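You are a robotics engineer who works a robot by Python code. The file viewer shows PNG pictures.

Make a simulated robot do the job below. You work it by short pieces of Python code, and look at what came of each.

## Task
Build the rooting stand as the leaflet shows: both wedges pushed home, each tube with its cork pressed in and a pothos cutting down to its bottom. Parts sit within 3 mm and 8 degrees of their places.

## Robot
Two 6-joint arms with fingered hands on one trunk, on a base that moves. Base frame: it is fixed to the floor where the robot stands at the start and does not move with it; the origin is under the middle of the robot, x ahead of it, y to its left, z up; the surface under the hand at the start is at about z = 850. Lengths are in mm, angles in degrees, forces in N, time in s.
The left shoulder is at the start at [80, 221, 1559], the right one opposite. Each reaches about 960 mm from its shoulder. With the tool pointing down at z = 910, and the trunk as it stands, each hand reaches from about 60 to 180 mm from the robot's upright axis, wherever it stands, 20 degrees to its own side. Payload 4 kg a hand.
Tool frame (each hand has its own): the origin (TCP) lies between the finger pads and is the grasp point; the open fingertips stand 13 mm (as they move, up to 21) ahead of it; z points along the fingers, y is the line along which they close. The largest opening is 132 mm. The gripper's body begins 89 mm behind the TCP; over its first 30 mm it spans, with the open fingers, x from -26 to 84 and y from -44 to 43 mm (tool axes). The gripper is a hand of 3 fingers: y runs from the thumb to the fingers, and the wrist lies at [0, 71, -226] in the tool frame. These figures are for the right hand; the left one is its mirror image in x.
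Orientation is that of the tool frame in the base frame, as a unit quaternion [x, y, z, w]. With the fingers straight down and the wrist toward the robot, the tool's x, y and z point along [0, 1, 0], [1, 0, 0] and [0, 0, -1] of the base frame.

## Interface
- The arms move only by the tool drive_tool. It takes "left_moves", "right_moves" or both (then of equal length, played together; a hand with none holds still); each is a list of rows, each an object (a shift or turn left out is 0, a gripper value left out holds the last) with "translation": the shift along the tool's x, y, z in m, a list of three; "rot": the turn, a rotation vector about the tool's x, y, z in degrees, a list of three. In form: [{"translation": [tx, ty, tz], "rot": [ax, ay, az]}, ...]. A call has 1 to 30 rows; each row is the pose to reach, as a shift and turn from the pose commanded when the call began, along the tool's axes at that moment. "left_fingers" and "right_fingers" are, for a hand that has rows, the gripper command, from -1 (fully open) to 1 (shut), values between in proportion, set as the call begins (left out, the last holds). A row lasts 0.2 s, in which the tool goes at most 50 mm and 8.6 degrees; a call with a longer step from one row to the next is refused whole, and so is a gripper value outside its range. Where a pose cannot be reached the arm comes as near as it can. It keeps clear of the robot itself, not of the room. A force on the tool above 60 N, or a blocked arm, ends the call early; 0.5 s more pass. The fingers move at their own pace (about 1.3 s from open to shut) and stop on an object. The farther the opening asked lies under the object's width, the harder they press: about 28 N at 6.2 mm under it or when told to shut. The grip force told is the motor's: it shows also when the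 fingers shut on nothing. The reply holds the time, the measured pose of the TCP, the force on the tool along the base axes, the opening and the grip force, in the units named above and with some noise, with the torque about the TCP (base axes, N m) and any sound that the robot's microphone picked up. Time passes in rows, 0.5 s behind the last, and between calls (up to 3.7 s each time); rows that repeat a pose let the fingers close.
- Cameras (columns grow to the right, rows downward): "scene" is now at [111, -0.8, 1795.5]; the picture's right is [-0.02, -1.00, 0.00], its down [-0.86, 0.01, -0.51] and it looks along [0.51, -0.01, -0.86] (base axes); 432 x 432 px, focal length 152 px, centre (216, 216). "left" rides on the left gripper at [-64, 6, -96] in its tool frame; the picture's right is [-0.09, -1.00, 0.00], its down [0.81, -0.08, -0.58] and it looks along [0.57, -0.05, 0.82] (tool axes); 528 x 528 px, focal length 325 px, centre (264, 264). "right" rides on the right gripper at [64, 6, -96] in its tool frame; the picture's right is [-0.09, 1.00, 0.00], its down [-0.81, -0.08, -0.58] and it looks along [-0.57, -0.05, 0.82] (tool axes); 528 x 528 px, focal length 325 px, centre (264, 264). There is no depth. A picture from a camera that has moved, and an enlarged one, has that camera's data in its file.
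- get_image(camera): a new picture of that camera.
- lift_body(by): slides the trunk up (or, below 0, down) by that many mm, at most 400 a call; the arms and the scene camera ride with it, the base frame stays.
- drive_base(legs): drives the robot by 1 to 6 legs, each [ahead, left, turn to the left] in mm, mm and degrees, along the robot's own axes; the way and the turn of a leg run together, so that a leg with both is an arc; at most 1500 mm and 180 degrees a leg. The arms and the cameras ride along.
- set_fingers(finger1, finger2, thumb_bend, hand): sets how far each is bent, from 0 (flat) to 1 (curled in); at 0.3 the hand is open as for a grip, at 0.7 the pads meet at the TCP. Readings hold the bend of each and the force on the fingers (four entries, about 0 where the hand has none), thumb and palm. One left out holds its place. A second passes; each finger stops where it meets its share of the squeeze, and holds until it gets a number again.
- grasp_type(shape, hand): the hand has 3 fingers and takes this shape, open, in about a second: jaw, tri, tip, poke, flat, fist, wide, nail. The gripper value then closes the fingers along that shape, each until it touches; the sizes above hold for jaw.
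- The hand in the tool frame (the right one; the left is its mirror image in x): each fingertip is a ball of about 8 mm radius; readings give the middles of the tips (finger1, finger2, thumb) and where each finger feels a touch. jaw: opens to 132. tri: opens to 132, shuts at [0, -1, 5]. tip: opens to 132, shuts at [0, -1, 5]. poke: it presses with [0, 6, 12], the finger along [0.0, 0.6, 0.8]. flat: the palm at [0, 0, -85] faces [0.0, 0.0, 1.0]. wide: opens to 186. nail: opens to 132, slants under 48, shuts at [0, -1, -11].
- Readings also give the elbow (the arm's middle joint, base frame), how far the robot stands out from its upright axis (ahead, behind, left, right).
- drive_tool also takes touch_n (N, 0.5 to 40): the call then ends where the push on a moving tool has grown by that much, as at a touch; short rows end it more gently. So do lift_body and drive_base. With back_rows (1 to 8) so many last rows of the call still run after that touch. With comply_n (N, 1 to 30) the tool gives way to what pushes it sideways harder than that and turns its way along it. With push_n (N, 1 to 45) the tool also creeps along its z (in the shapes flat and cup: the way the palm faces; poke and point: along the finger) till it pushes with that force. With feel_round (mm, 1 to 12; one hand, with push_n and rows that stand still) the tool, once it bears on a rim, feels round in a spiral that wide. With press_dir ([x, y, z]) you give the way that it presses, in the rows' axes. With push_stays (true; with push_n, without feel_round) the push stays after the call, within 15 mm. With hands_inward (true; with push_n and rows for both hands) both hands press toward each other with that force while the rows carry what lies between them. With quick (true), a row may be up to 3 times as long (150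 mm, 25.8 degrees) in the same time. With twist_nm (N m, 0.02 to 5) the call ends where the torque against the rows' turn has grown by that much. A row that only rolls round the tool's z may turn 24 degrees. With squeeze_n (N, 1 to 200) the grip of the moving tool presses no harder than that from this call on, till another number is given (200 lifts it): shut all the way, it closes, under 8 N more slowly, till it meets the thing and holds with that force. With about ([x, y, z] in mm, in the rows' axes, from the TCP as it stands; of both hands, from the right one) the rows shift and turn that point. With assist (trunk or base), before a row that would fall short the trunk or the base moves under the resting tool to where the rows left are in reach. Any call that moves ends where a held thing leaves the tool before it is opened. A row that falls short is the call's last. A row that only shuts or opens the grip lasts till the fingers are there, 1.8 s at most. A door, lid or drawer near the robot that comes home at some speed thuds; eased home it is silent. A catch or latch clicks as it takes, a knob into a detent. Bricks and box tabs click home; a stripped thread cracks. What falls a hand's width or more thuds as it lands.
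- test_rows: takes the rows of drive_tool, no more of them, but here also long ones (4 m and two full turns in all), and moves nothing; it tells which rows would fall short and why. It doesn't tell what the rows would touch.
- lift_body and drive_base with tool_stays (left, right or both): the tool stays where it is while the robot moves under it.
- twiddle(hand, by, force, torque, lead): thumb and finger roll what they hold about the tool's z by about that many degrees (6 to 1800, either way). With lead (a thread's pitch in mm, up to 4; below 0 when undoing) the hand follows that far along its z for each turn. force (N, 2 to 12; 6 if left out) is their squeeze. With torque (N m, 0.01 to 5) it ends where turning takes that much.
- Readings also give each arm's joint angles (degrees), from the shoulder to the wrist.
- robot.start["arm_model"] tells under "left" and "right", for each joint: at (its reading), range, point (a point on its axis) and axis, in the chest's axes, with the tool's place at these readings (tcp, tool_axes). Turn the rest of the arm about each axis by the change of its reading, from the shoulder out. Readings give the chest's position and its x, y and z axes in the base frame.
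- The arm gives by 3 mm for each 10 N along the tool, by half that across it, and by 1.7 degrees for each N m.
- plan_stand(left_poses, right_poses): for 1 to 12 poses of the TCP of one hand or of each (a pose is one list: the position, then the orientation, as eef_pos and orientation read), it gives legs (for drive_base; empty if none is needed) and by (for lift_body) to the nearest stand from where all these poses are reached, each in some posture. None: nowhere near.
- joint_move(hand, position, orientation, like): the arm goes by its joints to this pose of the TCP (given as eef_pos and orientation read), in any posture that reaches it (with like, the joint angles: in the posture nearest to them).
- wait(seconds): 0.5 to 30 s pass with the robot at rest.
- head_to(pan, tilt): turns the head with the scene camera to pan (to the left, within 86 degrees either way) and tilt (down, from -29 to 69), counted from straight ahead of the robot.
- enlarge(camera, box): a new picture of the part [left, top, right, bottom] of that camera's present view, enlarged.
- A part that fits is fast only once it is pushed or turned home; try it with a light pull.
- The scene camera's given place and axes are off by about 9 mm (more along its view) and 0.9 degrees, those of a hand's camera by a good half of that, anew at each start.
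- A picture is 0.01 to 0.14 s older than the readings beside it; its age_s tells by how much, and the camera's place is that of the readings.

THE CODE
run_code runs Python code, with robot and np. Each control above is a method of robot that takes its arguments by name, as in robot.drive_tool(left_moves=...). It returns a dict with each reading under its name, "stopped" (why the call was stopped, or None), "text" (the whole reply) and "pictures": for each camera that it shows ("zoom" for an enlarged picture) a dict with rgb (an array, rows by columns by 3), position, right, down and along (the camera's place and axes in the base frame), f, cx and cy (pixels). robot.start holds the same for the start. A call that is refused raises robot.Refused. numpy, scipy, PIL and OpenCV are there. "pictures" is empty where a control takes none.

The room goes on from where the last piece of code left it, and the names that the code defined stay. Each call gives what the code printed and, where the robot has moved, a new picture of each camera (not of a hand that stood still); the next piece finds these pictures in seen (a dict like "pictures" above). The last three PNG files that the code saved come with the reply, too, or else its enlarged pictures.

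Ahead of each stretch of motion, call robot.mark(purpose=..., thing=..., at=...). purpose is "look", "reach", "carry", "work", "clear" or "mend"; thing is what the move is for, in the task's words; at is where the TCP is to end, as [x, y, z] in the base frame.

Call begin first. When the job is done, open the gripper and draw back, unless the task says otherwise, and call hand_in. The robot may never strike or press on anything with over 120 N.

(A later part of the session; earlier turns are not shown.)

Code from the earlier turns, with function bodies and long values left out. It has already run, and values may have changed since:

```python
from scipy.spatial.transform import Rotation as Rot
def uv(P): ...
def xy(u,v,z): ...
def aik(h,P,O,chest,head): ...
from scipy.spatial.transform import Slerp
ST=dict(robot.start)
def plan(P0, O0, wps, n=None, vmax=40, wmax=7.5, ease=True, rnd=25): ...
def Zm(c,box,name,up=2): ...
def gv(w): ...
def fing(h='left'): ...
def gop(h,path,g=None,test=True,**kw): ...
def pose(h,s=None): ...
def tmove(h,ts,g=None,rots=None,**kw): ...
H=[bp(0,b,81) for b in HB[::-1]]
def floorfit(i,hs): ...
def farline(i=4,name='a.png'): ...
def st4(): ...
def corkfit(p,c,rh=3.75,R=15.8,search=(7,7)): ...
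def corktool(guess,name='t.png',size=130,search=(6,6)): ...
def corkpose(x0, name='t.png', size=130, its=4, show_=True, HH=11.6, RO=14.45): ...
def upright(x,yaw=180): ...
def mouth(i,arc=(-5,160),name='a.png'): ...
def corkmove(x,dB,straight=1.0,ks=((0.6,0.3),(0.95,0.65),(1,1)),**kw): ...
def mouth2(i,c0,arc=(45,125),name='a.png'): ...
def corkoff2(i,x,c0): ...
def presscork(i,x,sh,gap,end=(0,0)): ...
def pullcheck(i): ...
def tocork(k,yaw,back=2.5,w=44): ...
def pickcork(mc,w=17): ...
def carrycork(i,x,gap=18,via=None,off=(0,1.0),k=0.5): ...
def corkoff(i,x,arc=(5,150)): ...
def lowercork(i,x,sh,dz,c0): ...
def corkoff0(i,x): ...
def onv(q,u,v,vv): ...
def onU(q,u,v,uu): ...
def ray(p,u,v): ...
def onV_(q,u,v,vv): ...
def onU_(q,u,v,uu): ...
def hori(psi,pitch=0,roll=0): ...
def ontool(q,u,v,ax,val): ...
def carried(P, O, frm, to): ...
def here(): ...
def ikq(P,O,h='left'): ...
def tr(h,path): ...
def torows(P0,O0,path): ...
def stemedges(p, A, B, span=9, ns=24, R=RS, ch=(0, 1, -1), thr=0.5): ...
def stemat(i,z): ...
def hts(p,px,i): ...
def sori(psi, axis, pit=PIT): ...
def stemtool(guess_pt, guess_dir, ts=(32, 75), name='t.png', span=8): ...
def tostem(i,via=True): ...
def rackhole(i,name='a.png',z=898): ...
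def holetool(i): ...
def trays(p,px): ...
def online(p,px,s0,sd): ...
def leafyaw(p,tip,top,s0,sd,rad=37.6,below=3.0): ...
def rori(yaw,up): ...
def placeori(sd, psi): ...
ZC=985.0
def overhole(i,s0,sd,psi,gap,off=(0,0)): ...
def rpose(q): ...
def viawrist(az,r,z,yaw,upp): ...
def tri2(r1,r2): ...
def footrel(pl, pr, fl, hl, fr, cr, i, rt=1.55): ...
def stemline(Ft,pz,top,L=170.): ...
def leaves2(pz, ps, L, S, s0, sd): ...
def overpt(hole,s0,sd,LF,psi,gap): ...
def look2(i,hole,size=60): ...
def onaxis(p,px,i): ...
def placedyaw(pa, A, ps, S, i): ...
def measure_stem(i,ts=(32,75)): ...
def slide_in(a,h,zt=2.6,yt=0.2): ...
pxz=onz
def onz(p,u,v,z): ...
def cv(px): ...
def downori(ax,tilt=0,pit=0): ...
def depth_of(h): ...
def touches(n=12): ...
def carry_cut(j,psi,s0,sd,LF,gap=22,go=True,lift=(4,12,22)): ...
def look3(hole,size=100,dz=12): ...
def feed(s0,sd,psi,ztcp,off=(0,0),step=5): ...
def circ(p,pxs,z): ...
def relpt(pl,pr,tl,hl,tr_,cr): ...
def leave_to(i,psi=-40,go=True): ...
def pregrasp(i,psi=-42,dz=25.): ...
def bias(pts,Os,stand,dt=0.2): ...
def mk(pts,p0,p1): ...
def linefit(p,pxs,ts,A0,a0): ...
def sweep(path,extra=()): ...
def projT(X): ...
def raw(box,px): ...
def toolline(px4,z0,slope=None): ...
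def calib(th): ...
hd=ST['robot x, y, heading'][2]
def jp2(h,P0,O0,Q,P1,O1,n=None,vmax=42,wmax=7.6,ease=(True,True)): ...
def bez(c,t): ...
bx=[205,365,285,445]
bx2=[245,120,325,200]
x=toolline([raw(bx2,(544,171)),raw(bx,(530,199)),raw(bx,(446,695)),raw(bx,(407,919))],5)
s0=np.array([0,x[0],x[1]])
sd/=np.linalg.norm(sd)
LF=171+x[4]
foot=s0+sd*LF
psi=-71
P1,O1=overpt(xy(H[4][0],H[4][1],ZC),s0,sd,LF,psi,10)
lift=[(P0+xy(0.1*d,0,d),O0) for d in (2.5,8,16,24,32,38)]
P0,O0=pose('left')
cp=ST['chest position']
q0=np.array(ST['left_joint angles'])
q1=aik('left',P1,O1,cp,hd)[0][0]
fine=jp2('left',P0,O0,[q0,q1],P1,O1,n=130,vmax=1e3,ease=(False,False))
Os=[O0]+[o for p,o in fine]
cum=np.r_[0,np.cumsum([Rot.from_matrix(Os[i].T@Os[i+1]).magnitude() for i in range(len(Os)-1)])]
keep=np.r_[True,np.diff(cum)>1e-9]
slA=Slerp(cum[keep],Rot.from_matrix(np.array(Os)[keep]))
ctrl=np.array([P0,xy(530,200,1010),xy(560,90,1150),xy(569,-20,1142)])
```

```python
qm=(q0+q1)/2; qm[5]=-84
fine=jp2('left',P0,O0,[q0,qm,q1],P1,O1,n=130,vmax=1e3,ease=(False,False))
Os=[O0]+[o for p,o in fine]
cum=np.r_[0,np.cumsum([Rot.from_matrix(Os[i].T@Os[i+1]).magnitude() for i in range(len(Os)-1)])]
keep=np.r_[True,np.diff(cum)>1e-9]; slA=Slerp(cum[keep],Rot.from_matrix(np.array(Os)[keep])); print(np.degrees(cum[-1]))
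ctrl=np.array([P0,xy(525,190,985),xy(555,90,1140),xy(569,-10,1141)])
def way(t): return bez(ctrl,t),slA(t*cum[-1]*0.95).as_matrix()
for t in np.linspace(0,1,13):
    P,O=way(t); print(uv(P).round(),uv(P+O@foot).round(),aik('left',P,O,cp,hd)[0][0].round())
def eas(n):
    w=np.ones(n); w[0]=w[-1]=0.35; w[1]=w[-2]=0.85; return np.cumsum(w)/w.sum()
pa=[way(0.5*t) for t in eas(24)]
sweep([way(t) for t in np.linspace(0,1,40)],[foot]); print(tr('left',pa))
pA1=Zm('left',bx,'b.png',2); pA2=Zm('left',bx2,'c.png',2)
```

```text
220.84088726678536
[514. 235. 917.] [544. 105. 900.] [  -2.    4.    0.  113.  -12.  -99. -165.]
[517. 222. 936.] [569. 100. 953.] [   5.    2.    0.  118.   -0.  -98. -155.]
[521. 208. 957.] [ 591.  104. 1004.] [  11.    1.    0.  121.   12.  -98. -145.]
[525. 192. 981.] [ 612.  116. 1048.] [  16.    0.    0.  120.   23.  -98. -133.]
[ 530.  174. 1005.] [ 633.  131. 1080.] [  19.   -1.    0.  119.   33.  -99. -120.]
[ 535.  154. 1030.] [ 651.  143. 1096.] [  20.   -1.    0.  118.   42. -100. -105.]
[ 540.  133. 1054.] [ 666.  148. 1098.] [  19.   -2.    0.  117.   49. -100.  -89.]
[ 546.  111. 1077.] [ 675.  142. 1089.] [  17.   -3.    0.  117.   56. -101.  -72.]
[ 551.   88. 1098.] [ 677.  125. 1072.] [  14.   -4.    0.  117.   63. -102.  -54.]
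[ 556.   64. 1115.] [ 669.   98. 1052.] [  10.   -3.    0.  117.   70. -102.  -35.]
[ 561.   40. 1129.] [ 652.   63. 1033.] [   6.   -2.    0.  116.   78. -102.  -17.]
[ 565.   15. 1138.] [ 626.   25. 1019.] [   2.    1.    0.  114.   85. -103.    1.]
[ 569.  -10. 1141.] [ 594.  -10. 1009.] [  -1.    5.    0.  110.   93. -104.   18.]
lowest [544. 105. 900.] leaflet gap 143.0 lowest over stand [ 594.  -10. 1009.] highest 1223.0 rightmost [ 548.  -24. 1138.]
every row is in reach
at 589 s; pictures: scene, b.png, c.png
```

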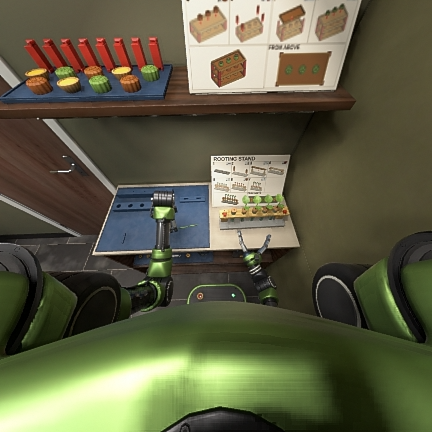

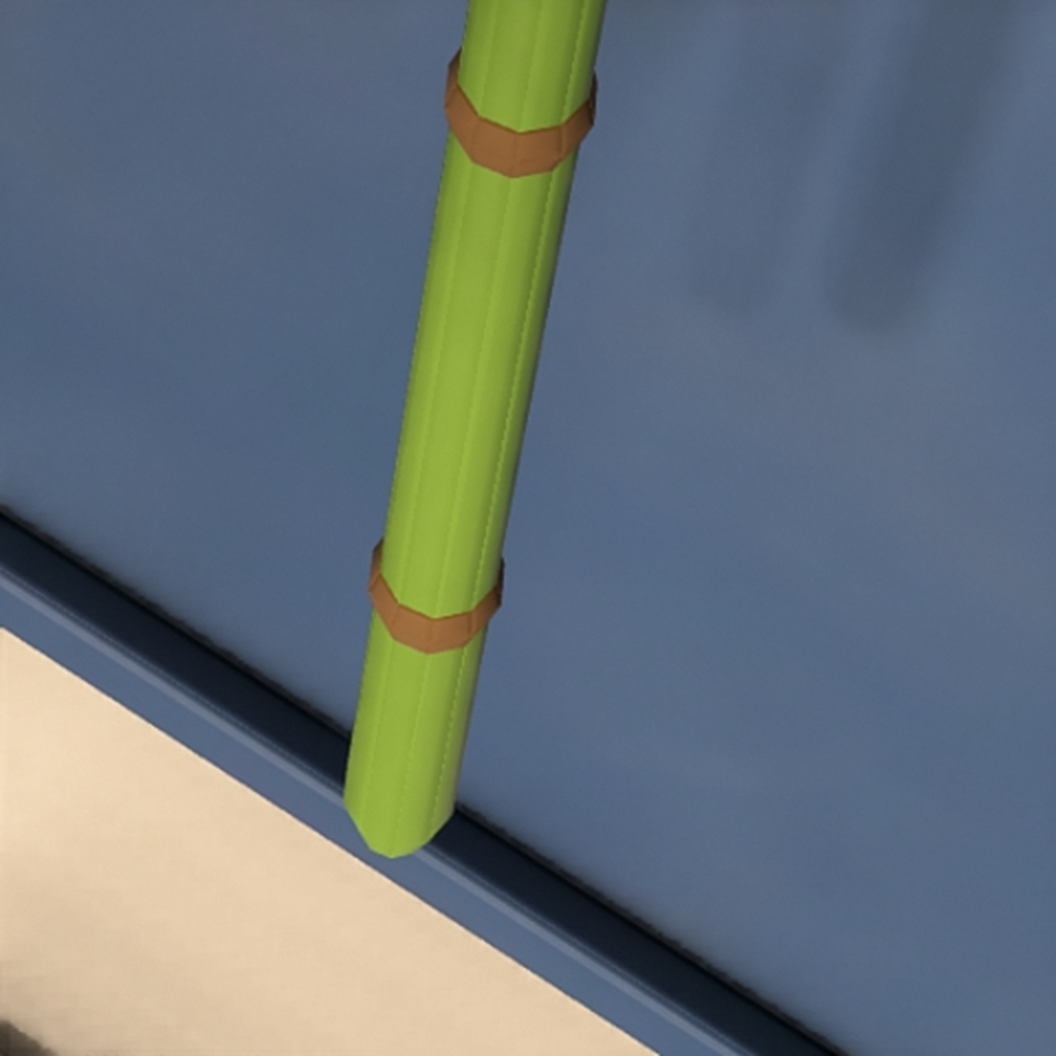

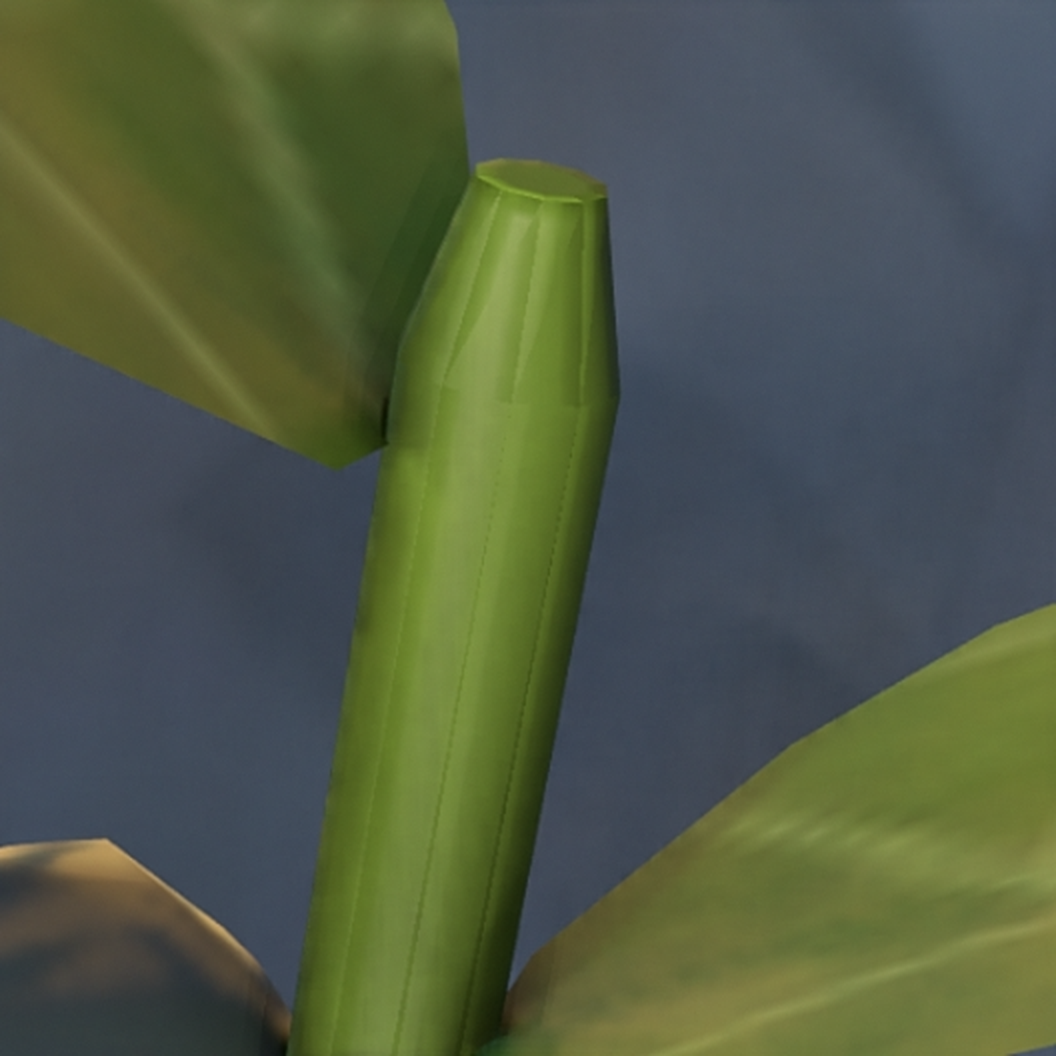

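```python
x=toolline([raw(bx2,(541,180)),raw(bx,(516,159)),raw(bx,(431,638)),raw(bx,(391,858))],5)
pa=[way(0.5*t) for t in eas(25)]
r=gop('left',pa); fing()
pA1=Zm('left',bx,'b.png',2); pA2=Zm('left',bx2,'c.png',2)
```

```text
y 1.17 z 3.93 slopes 0.0368 0.0349 top -37.0 res [ 0.03  0.   -0.17  0.02  0.02 -0.13  0.13  0.1 ]
t=594.9 stop=None left uvz=[ 539.85  134.83 1054.9 ] F=[ 0.14 -0.28 -0.3 ] M=[-0.    0.03  0.01] gap=1.5 grip=5.3 q=[19.3, -2.8, 0.0, 118.0, 49.3, -101.3, -89.4] z=[ 0.18 -0.98 -0.06] y=[-0.28 -0.11  0.95]
[[-12.1, 9.8, 5.8], [12.0, 9.3, 5.1], [-0.1, -10.3, 3.4]] [2.1, 2.0, 0.0, 0.0, 4.1, 0.1] {'left_touch': [[-11.9, 2.3, 4.9], [12.4, 3.9, 5.0], [-0.1, -3.5, 5.1]]}
at 595 s; pictures: scene, left, b.png, c.png
```

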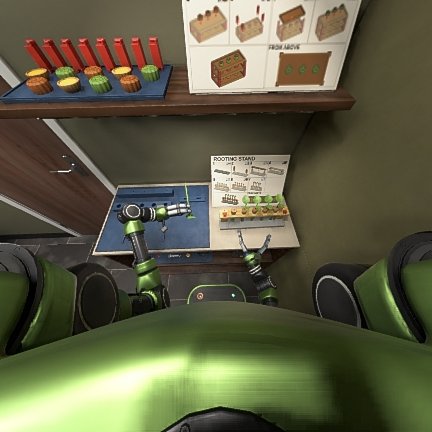

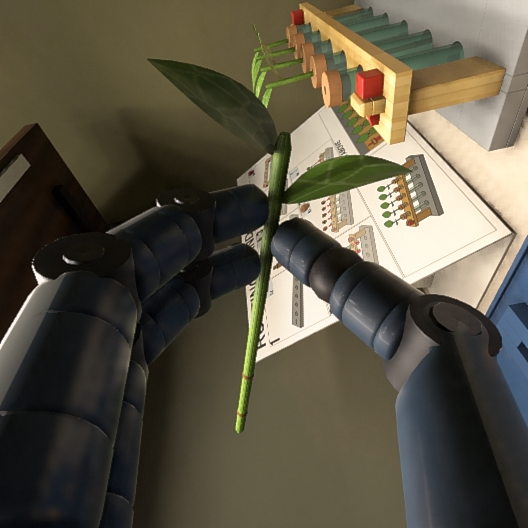

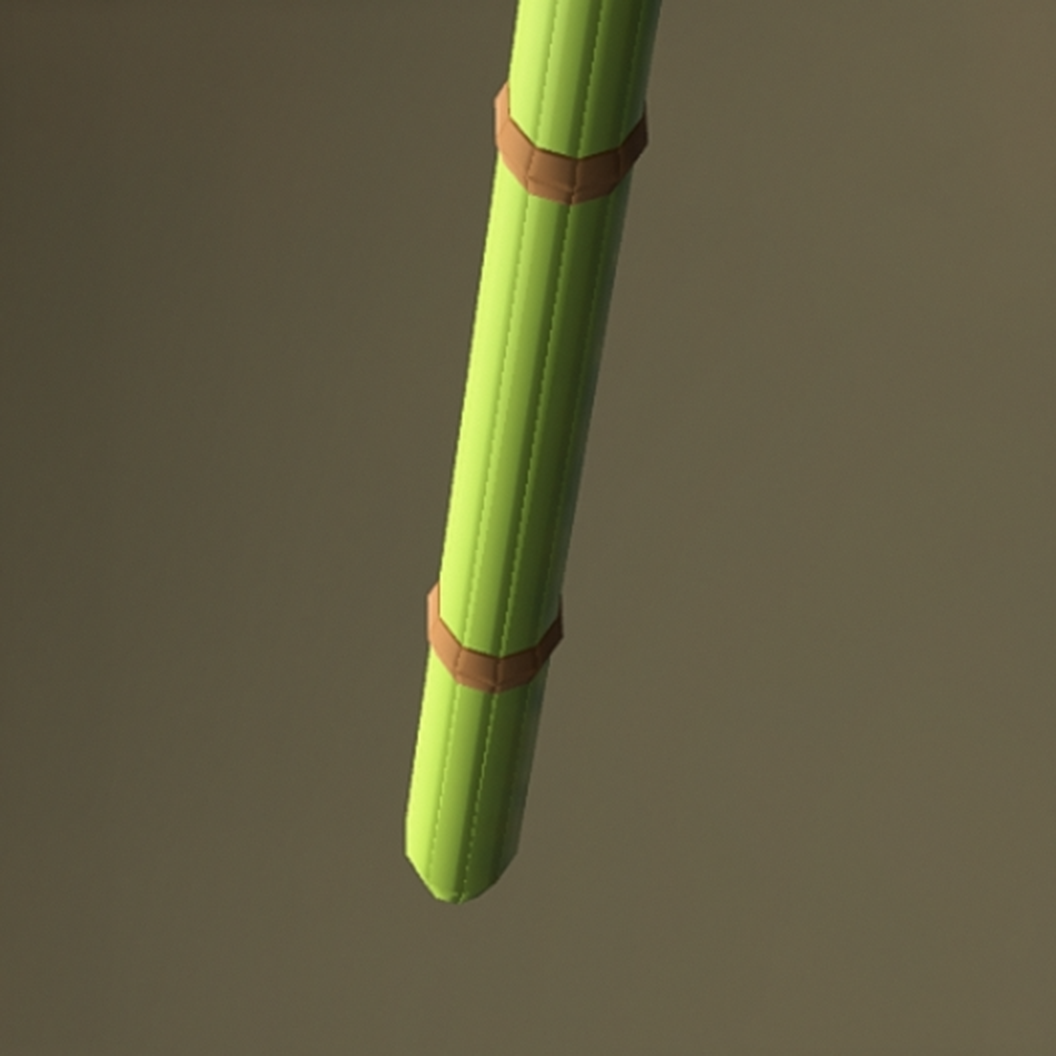

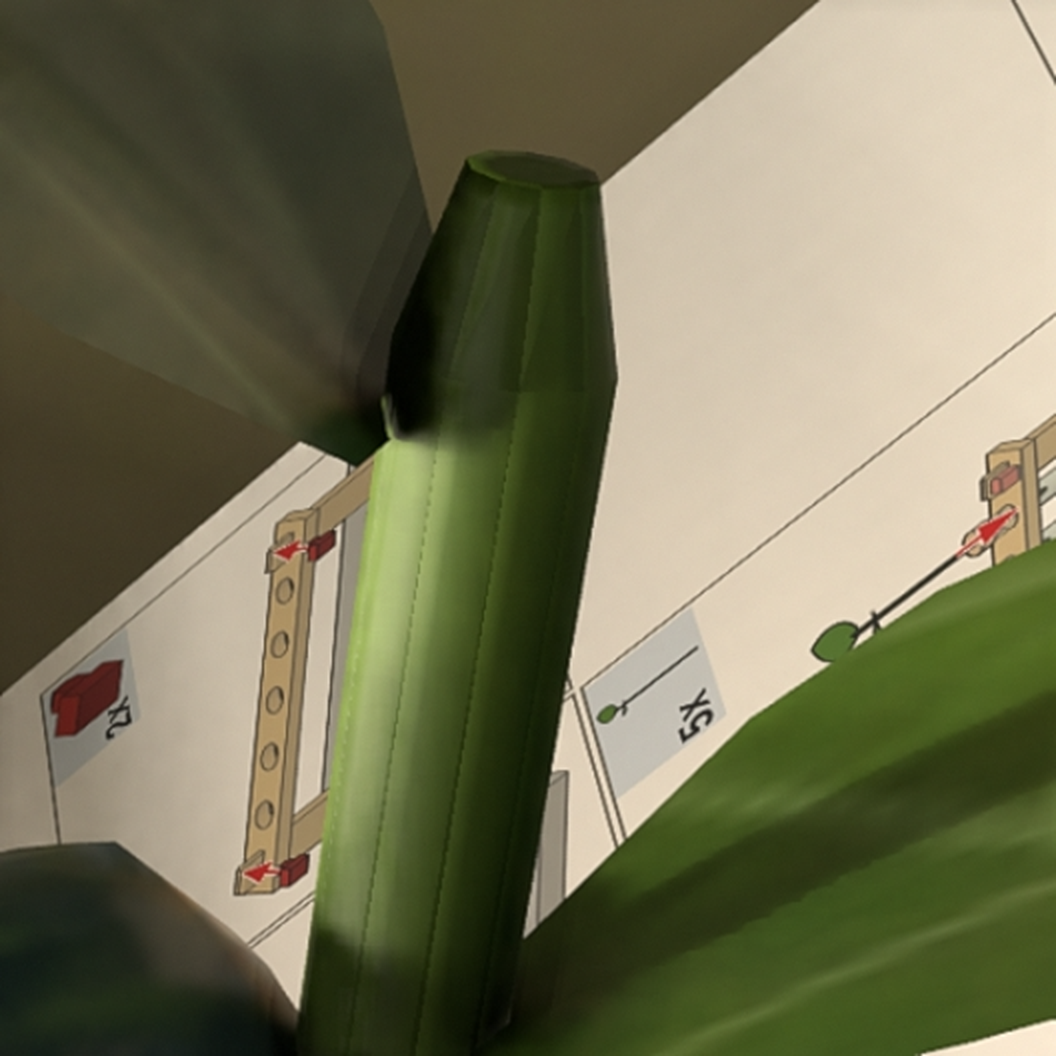

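```python
x=toolline([raw(bx2,(534,169)),raw(bx,(568,188)),raw(bx,(491,680)),raw(bx,(455,904))],5)
s0=np.array([0,x[0],x[1]]); sd=np.array([1,x[2],x[3]]); sd/=np.linalg.norm(sd); LF=171+x[4]; foot=s0+sd*LF
pA3=Zm('left',[120,40,440,360],'a.png',2)
pE=Zm('left',[230,0,400,170],'b.png',2)
pE2=Zm('left',[330,0,490,160],'c.png',2)
```

```text
y 0.64 z 3.87 slopes 0.0184 0.0210 top -37.1 res [ 0.03  0.   -0.16  0.07  0.03 -0.23  0.11  0.16]
at 595 s; pictures: a.png, b.png, c.png
```

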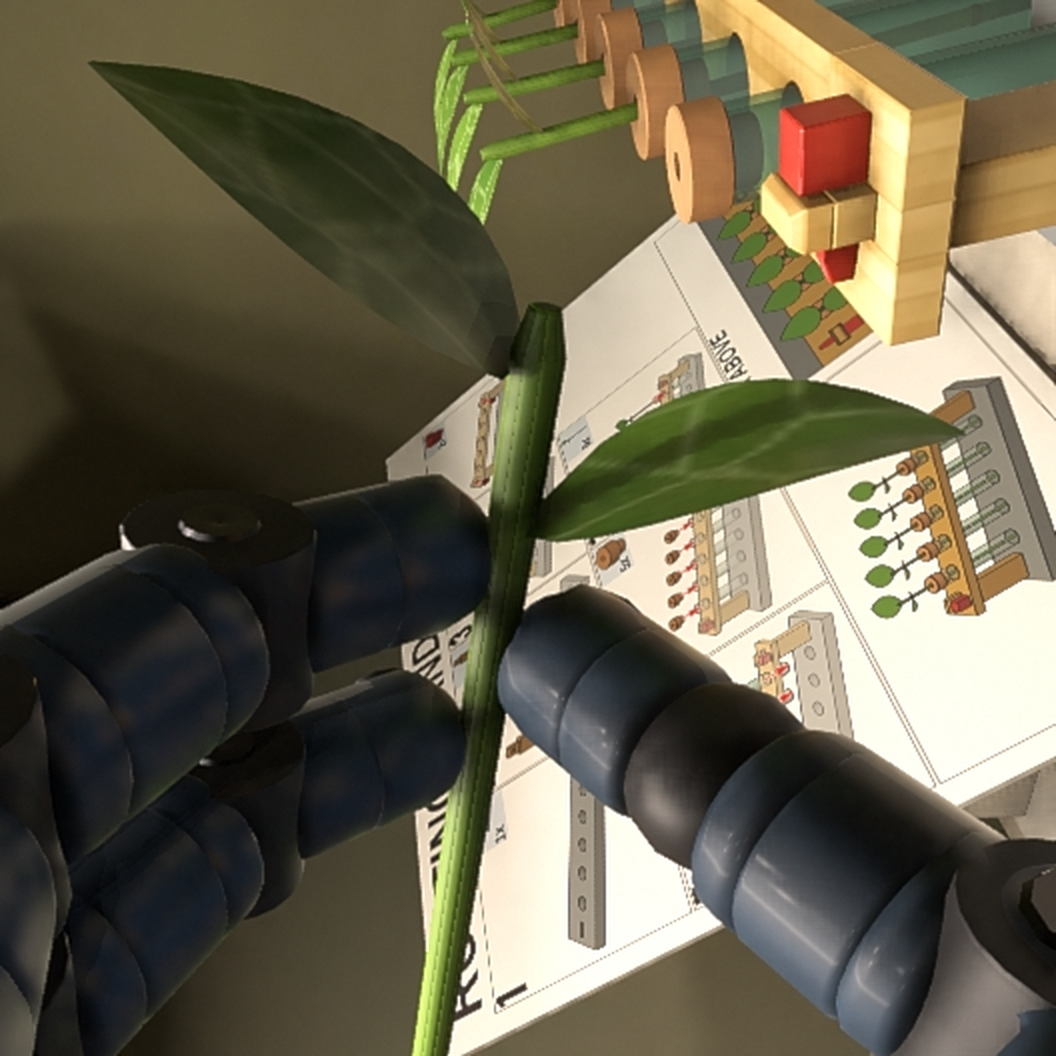

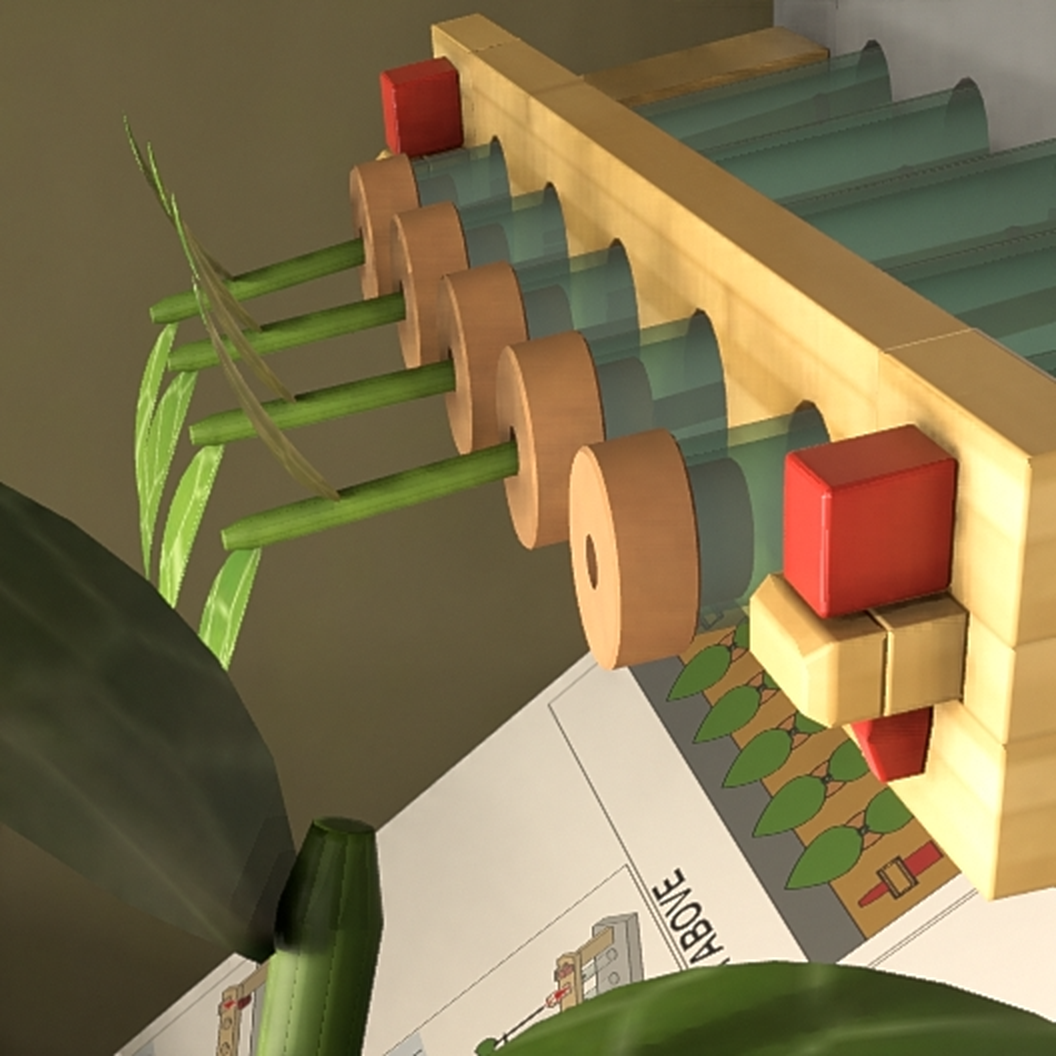

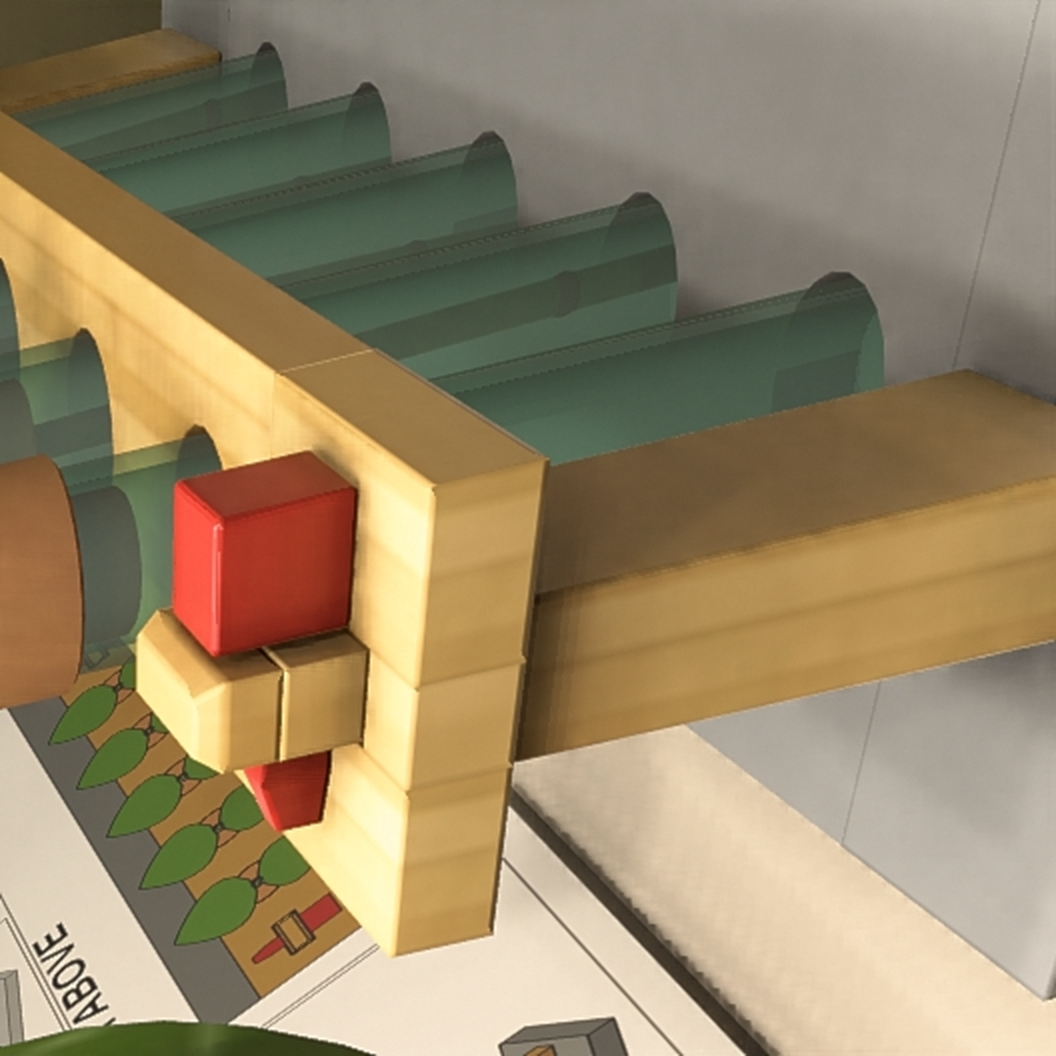

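```python
leafyaw(pA3,(966,433),(543,309),s0,sd)
def bigyaw(p,tip,top):
    tt,_=online(p,top,s0,sd); o,d=trays(p,tip); s=np.arange(40,200,0.1); X=o+s[:,None]*d-s0; h=X@sd; rv=X-h[:,None]*sd; r=np.linalg.norm(rv,axis=1)
    for k in np.where(np.diff(np.sign(r-44.3)))[0]: print('big by radius',np.degrees(np.arctan2(rv[k,1],rv[k,2])).round(1),(h[k]-tt).round(1))
    k=np.abs(h-(tt-12)).argmin(); print('big by height',np.degrees(np.arctan2(rv[k,1],rv[k,2])).round(1),r[k].round(1))
bigyaw(pA3,(89,62),(543,309))
for i,(t,h) in enumerate([((152,314),(362,251)),((170,360),(403,305)),((192,435),(453,375)),((223,539),(516,458))]):
    a,b=onaxis(pE,t,i),onaxis(pE,h,i); sl_=(a[0]-b[0])/(a[2]-b[2]); print(i,a,b,'lean',np.degrees(sl_).round(2),'foot u',(b[0]-sl_*(b[2]-862.6)).round(1))
for i,n in enumerate([(212,112),(302,188),(418,257),(567,293)]): print(i,'lower node',onaxis(pE2,n,i))
print('socket near edges',[onaxis(pE2,n,i) for i,n in enumerate([(267,43),(367,83),(488,131),(640,193),(840,272)])])
print('cork 4 hole',onaxis(pE,(594,561),4))
```

```text
top -36.8 by radius [(np.float64(45.9), np.float64(-2.1)), (np.float64(80.4), np.float64(4.2))] by height 74.2 36.6
big by radius 142.5 -17.5
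big by radius 71.0 -12.2
big by height 69.4 45.2
0 [ 574.7 -314.1 1034.6] [ 572.6 -314.5  986.2] lean 2.49 foot u 567.2
1 [ 571.8 -258.6 1034.3] [ 572.1 -258.5  986. ] lean -0.36 foot u 572.9
2 [ 571.8 -202.4 1034.7] [ 572.2 -202.3  985.9] lean -0.47 foot u 573.2
3 [ 573.4 -145.8 1034.8] [ 571.8 -146.3  985.6] lean 1.86 foot u 567.8
0 lower node [ 566.8 -315.7  883.6]
1 lower node [ 571.1 -258.7  884.2]
2 lower node [ 572.5 -202.3  883.5]
3 lower node [ 567.8 -147.4  882.4]
socket near edges [array([ 557.9, -317.1,  872.2]), array([ 557.9, -261.3,  872.1]), array([ 557.7, -205.6,  872.2]), array([ 557.8, -149.8,  872.1]), array([557.9, -94.3, 871.5])]
cork 4 hole [571.  -90.3 985.6]
at 595 s; pictures: none, as the robot has not moved
```

```python
pb=[way(0.5+0.5*t) for t in eas(25)]
sweep(pb,[foot])
r=gop('left',pb); fing()
pA3=Zm('left',[120,40,440,360],'a.png',2)
pA1=Zm('left',bx,'b.png',2); pA2=Zm('left',bx2,'c.png',2)
```

```text
lowest [ 548.  181. 1001.] leaflet gap 141.0 lowest over stand [ 593.  -12. 1009.] highest 1223.0 rightmost [ 548.  -24. 1138.]
t=600.3 stop=None left uvz=[ 569.5   -11.55 1141.37] F=[ 0.34  0.45 -1.1 ] M=[-0.   -0.06  0.01] gap=1.5 grip=4.8 q=[-1.3, 4.6, 0.0, 110.7, 92.4, -103.2, 17.7] z=[ 0.4  -0.92  0.04] y=[0.91 0.4  0.14]
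[[-12.1, 9.8, 5.8], [12.0, 9.3, 5.1], [0.7, -8.6, 4.3]] [1.9, 1.9, 0.1, 0.0, 3.9, 0.0] {'left_touch': [[-11.1, 3.2, 5.0], [12.6, 3.0, 5.2], [0.0, -1.7, 5.6]]}
at 600 s; pictures: scene, left, a.png, b.png, c.png
```

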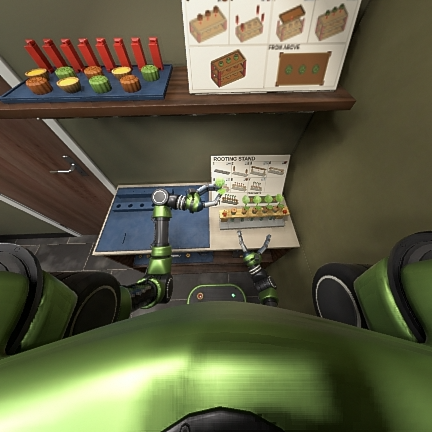

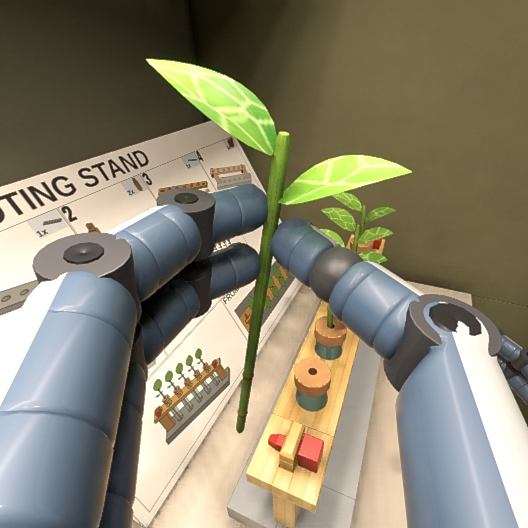

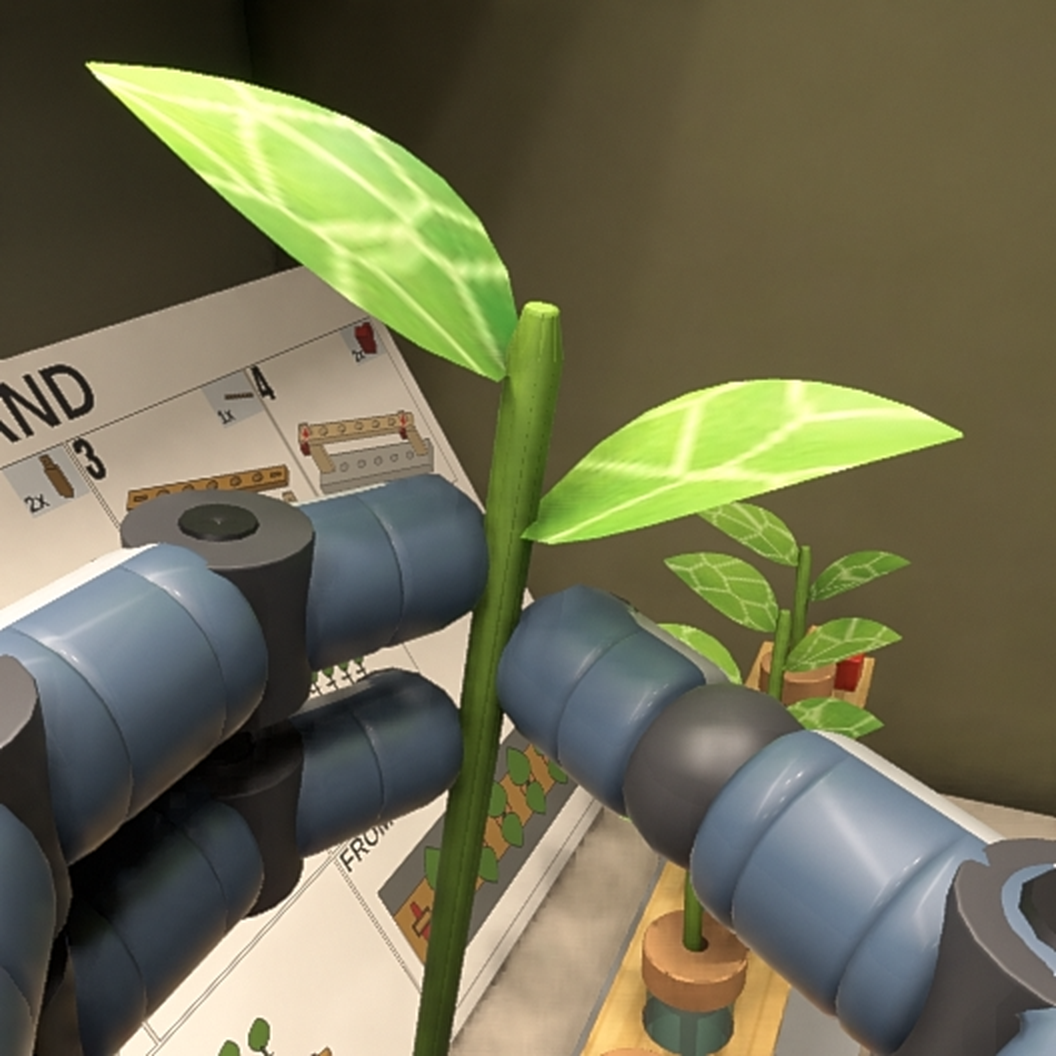

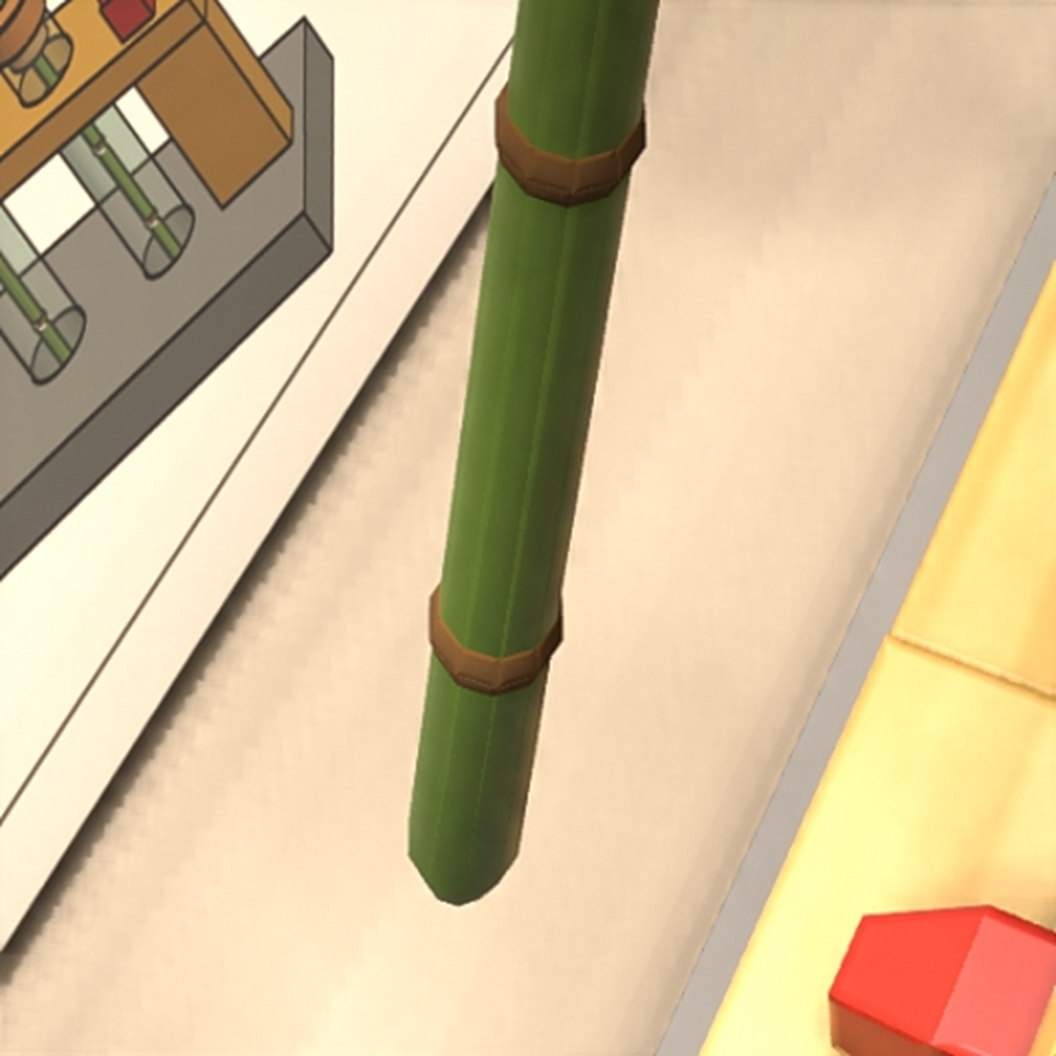

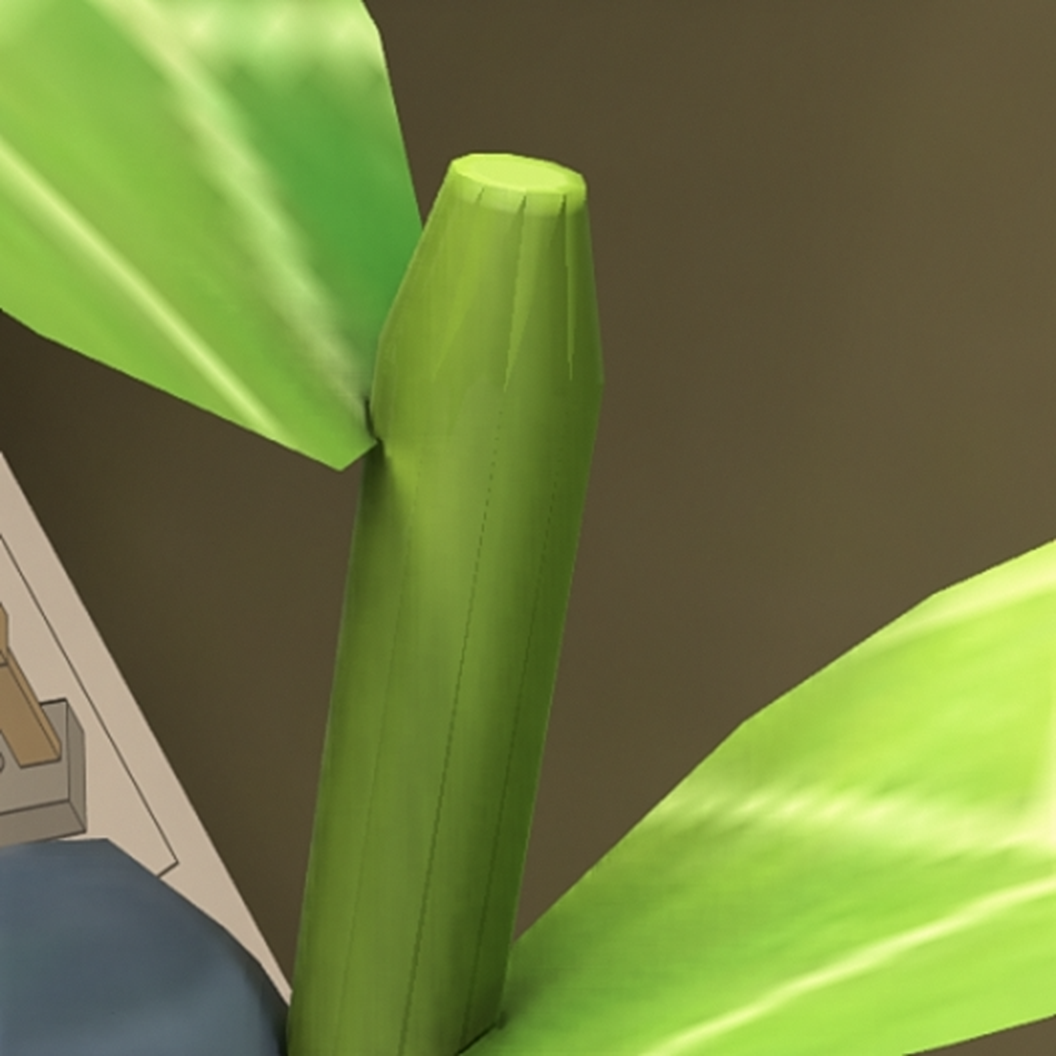

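```python
x=toolline([raw(bx2,(518,174)),raw(bx,(566,189)),raw(bx,(492,681)),raw(bx,(457,906))],5)
s0=np.array([0,x[0],x[1]]); sd=np.array([1,x[2],x[3]]); sd/=np.linalg.norm(sd); LF=171+x[4]; foot=s0+sd*LF
leafyaw(pA3,(963,434),(540,310),s0,sd); bigyaw(pA3,(86,64),(540,310))
psL=Zm('scene',[238,190,288,215+10],'s.png',2) if False else Zm('scene',[238,186,288,236],'s.png',2)
```

```text
y 0.86 z 4.04 slopes 0.0161 0.0199 top -36.9 res [ 0.02  0.   -0.11  0.07  0.01 -0.2   0.08  0.14]
top -36.7 by radius [(np.float64(47.1), np.float64(-1.8)), (np.float64(79.5), np.float64(4.1))] by height 73.7 36.7
big by radius 142.7 -17.6
big by radius 71.0 -12.2
big by height 68.7 45.6
at 600 s; pictures: s.png
```

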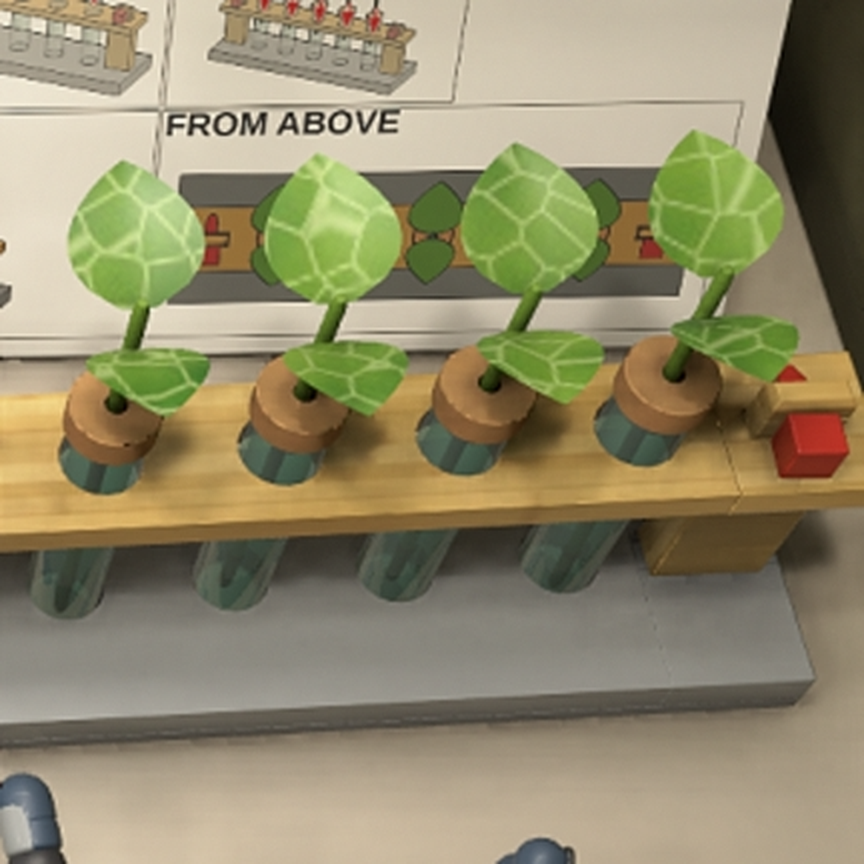

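```python
tips={3:((123,160),(166,415),(143,303)),2:((320,153),(369,415),(340,299)),1:((514,143),(566,403),(535,288)),0:((695,130),(767,378),(727,268))}
for i,(b,s,t) in tips.items():
    B_=pxz(psL,b,1046); S_=pxz(psL,s,1031); T_=pxz(psL,t,1034); d=np.array(B_)-np.array(S_)
    print(i,np.round(B_,1),np.round(S_,1),np.round(T_,1),'yaw',np.degrees(np.arctan2(d[1],d[0])).round(1))
print(np.round(H,2))
```

```text
3 [ 615.7 -144.8 1046. ] [ 537.8 -147.7 1031. ] [ 573.8 -146.3 1034. ] yaw 2.1
2 [ 615. -202. 1046.] [ 534.7 -204.1 1031. ] [ 572.  -202.4 1034. ] yaw 1.5
1 [ 615.5 -258.6 1046. ] [ 535.6 -259.7 1031. ] [ 572.7 -258.6 1034. ] yaw 0.7
0 [ 617.2 -312.  1046. ] [ 540.7 -317.8 1031. ] [ 576.6 -314.9 1034. ] yaw 4.3
[[ 571.34 -314.8   953.45]
 [ 571.04 -258.75  953.45]
 [ 570.75 -202.7   953.45]
 [ 570.46 -146.65  953.45]
 [ 570.16  -90.6   953.45]]
at 600 s; pictures: none, as the robot has not moved
```

```python
psi=-75
hole=xy(H[4][0]+0.5,H[4][1]+1.2,ZC)
P1,O1=overpt(hole,s0,sd,LF,psi,9)
P0,O0=pose('left'); sl=Slerp([0,1],Rot.from_matrix(np.array([O0,O1])))
pc=plan(P0,O0,[(P0*0.3+P1*0.7+[0,0,4],sl(0.85).as_matrix()),(P1,O1)],vmax=11,wmax=3,rnd=20)
print(len(pc),[uv(P+O@foot).round().tolist() for P,O in pc])
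robot.mark(purpose='carry',thing='pothos cutting to the fifth tube',at=P1.round().tolist())
r=gop('left',pc); fing()
pl,pr=look2(4,hole,88)
```

```text
9 [[593.0, -17.0, 1009.0], [589.0, -26.0, 1007.0], [585.0, -37.0, 1006.0], [582.0, -47.0, 1004.0], [578.0, -58.0, 1003.0], [574.0, -68.0, 1000.0], [573.0, -78.0, 998.0], [571.0, -86.0, 995.0], [571.0, -89.0, 994.0]]
t=602.5 stop=None left uvz=[ 567.16  -84.06 1126.87] F=[-1.17  0.45  0.4 ] M=[-0.03  0.04 -0.05] gap=1.5 grip=5.1 q=[-10.6, 10.3, 0.0, 101.4, 94.5, -101.6, 23.8] z=[ 0.26 -0.96 -0.02] y=[ 0.96  0.26 -0.02]
[[-12.1, 9.8, 5.8], [12.0, 9.3, 5.1], [0.7, -8.6, 4.3]] [2.0, 1.9, 0.0, 0.1, 4.1, 0.0] {'left_touch': [[-10.9, 2.5, 4.9], [11.2, 2.9, 5.3], [0.5, -2.1, 5.0]]}
at 603 s; pictures: scene, left, a.png, b.png
```

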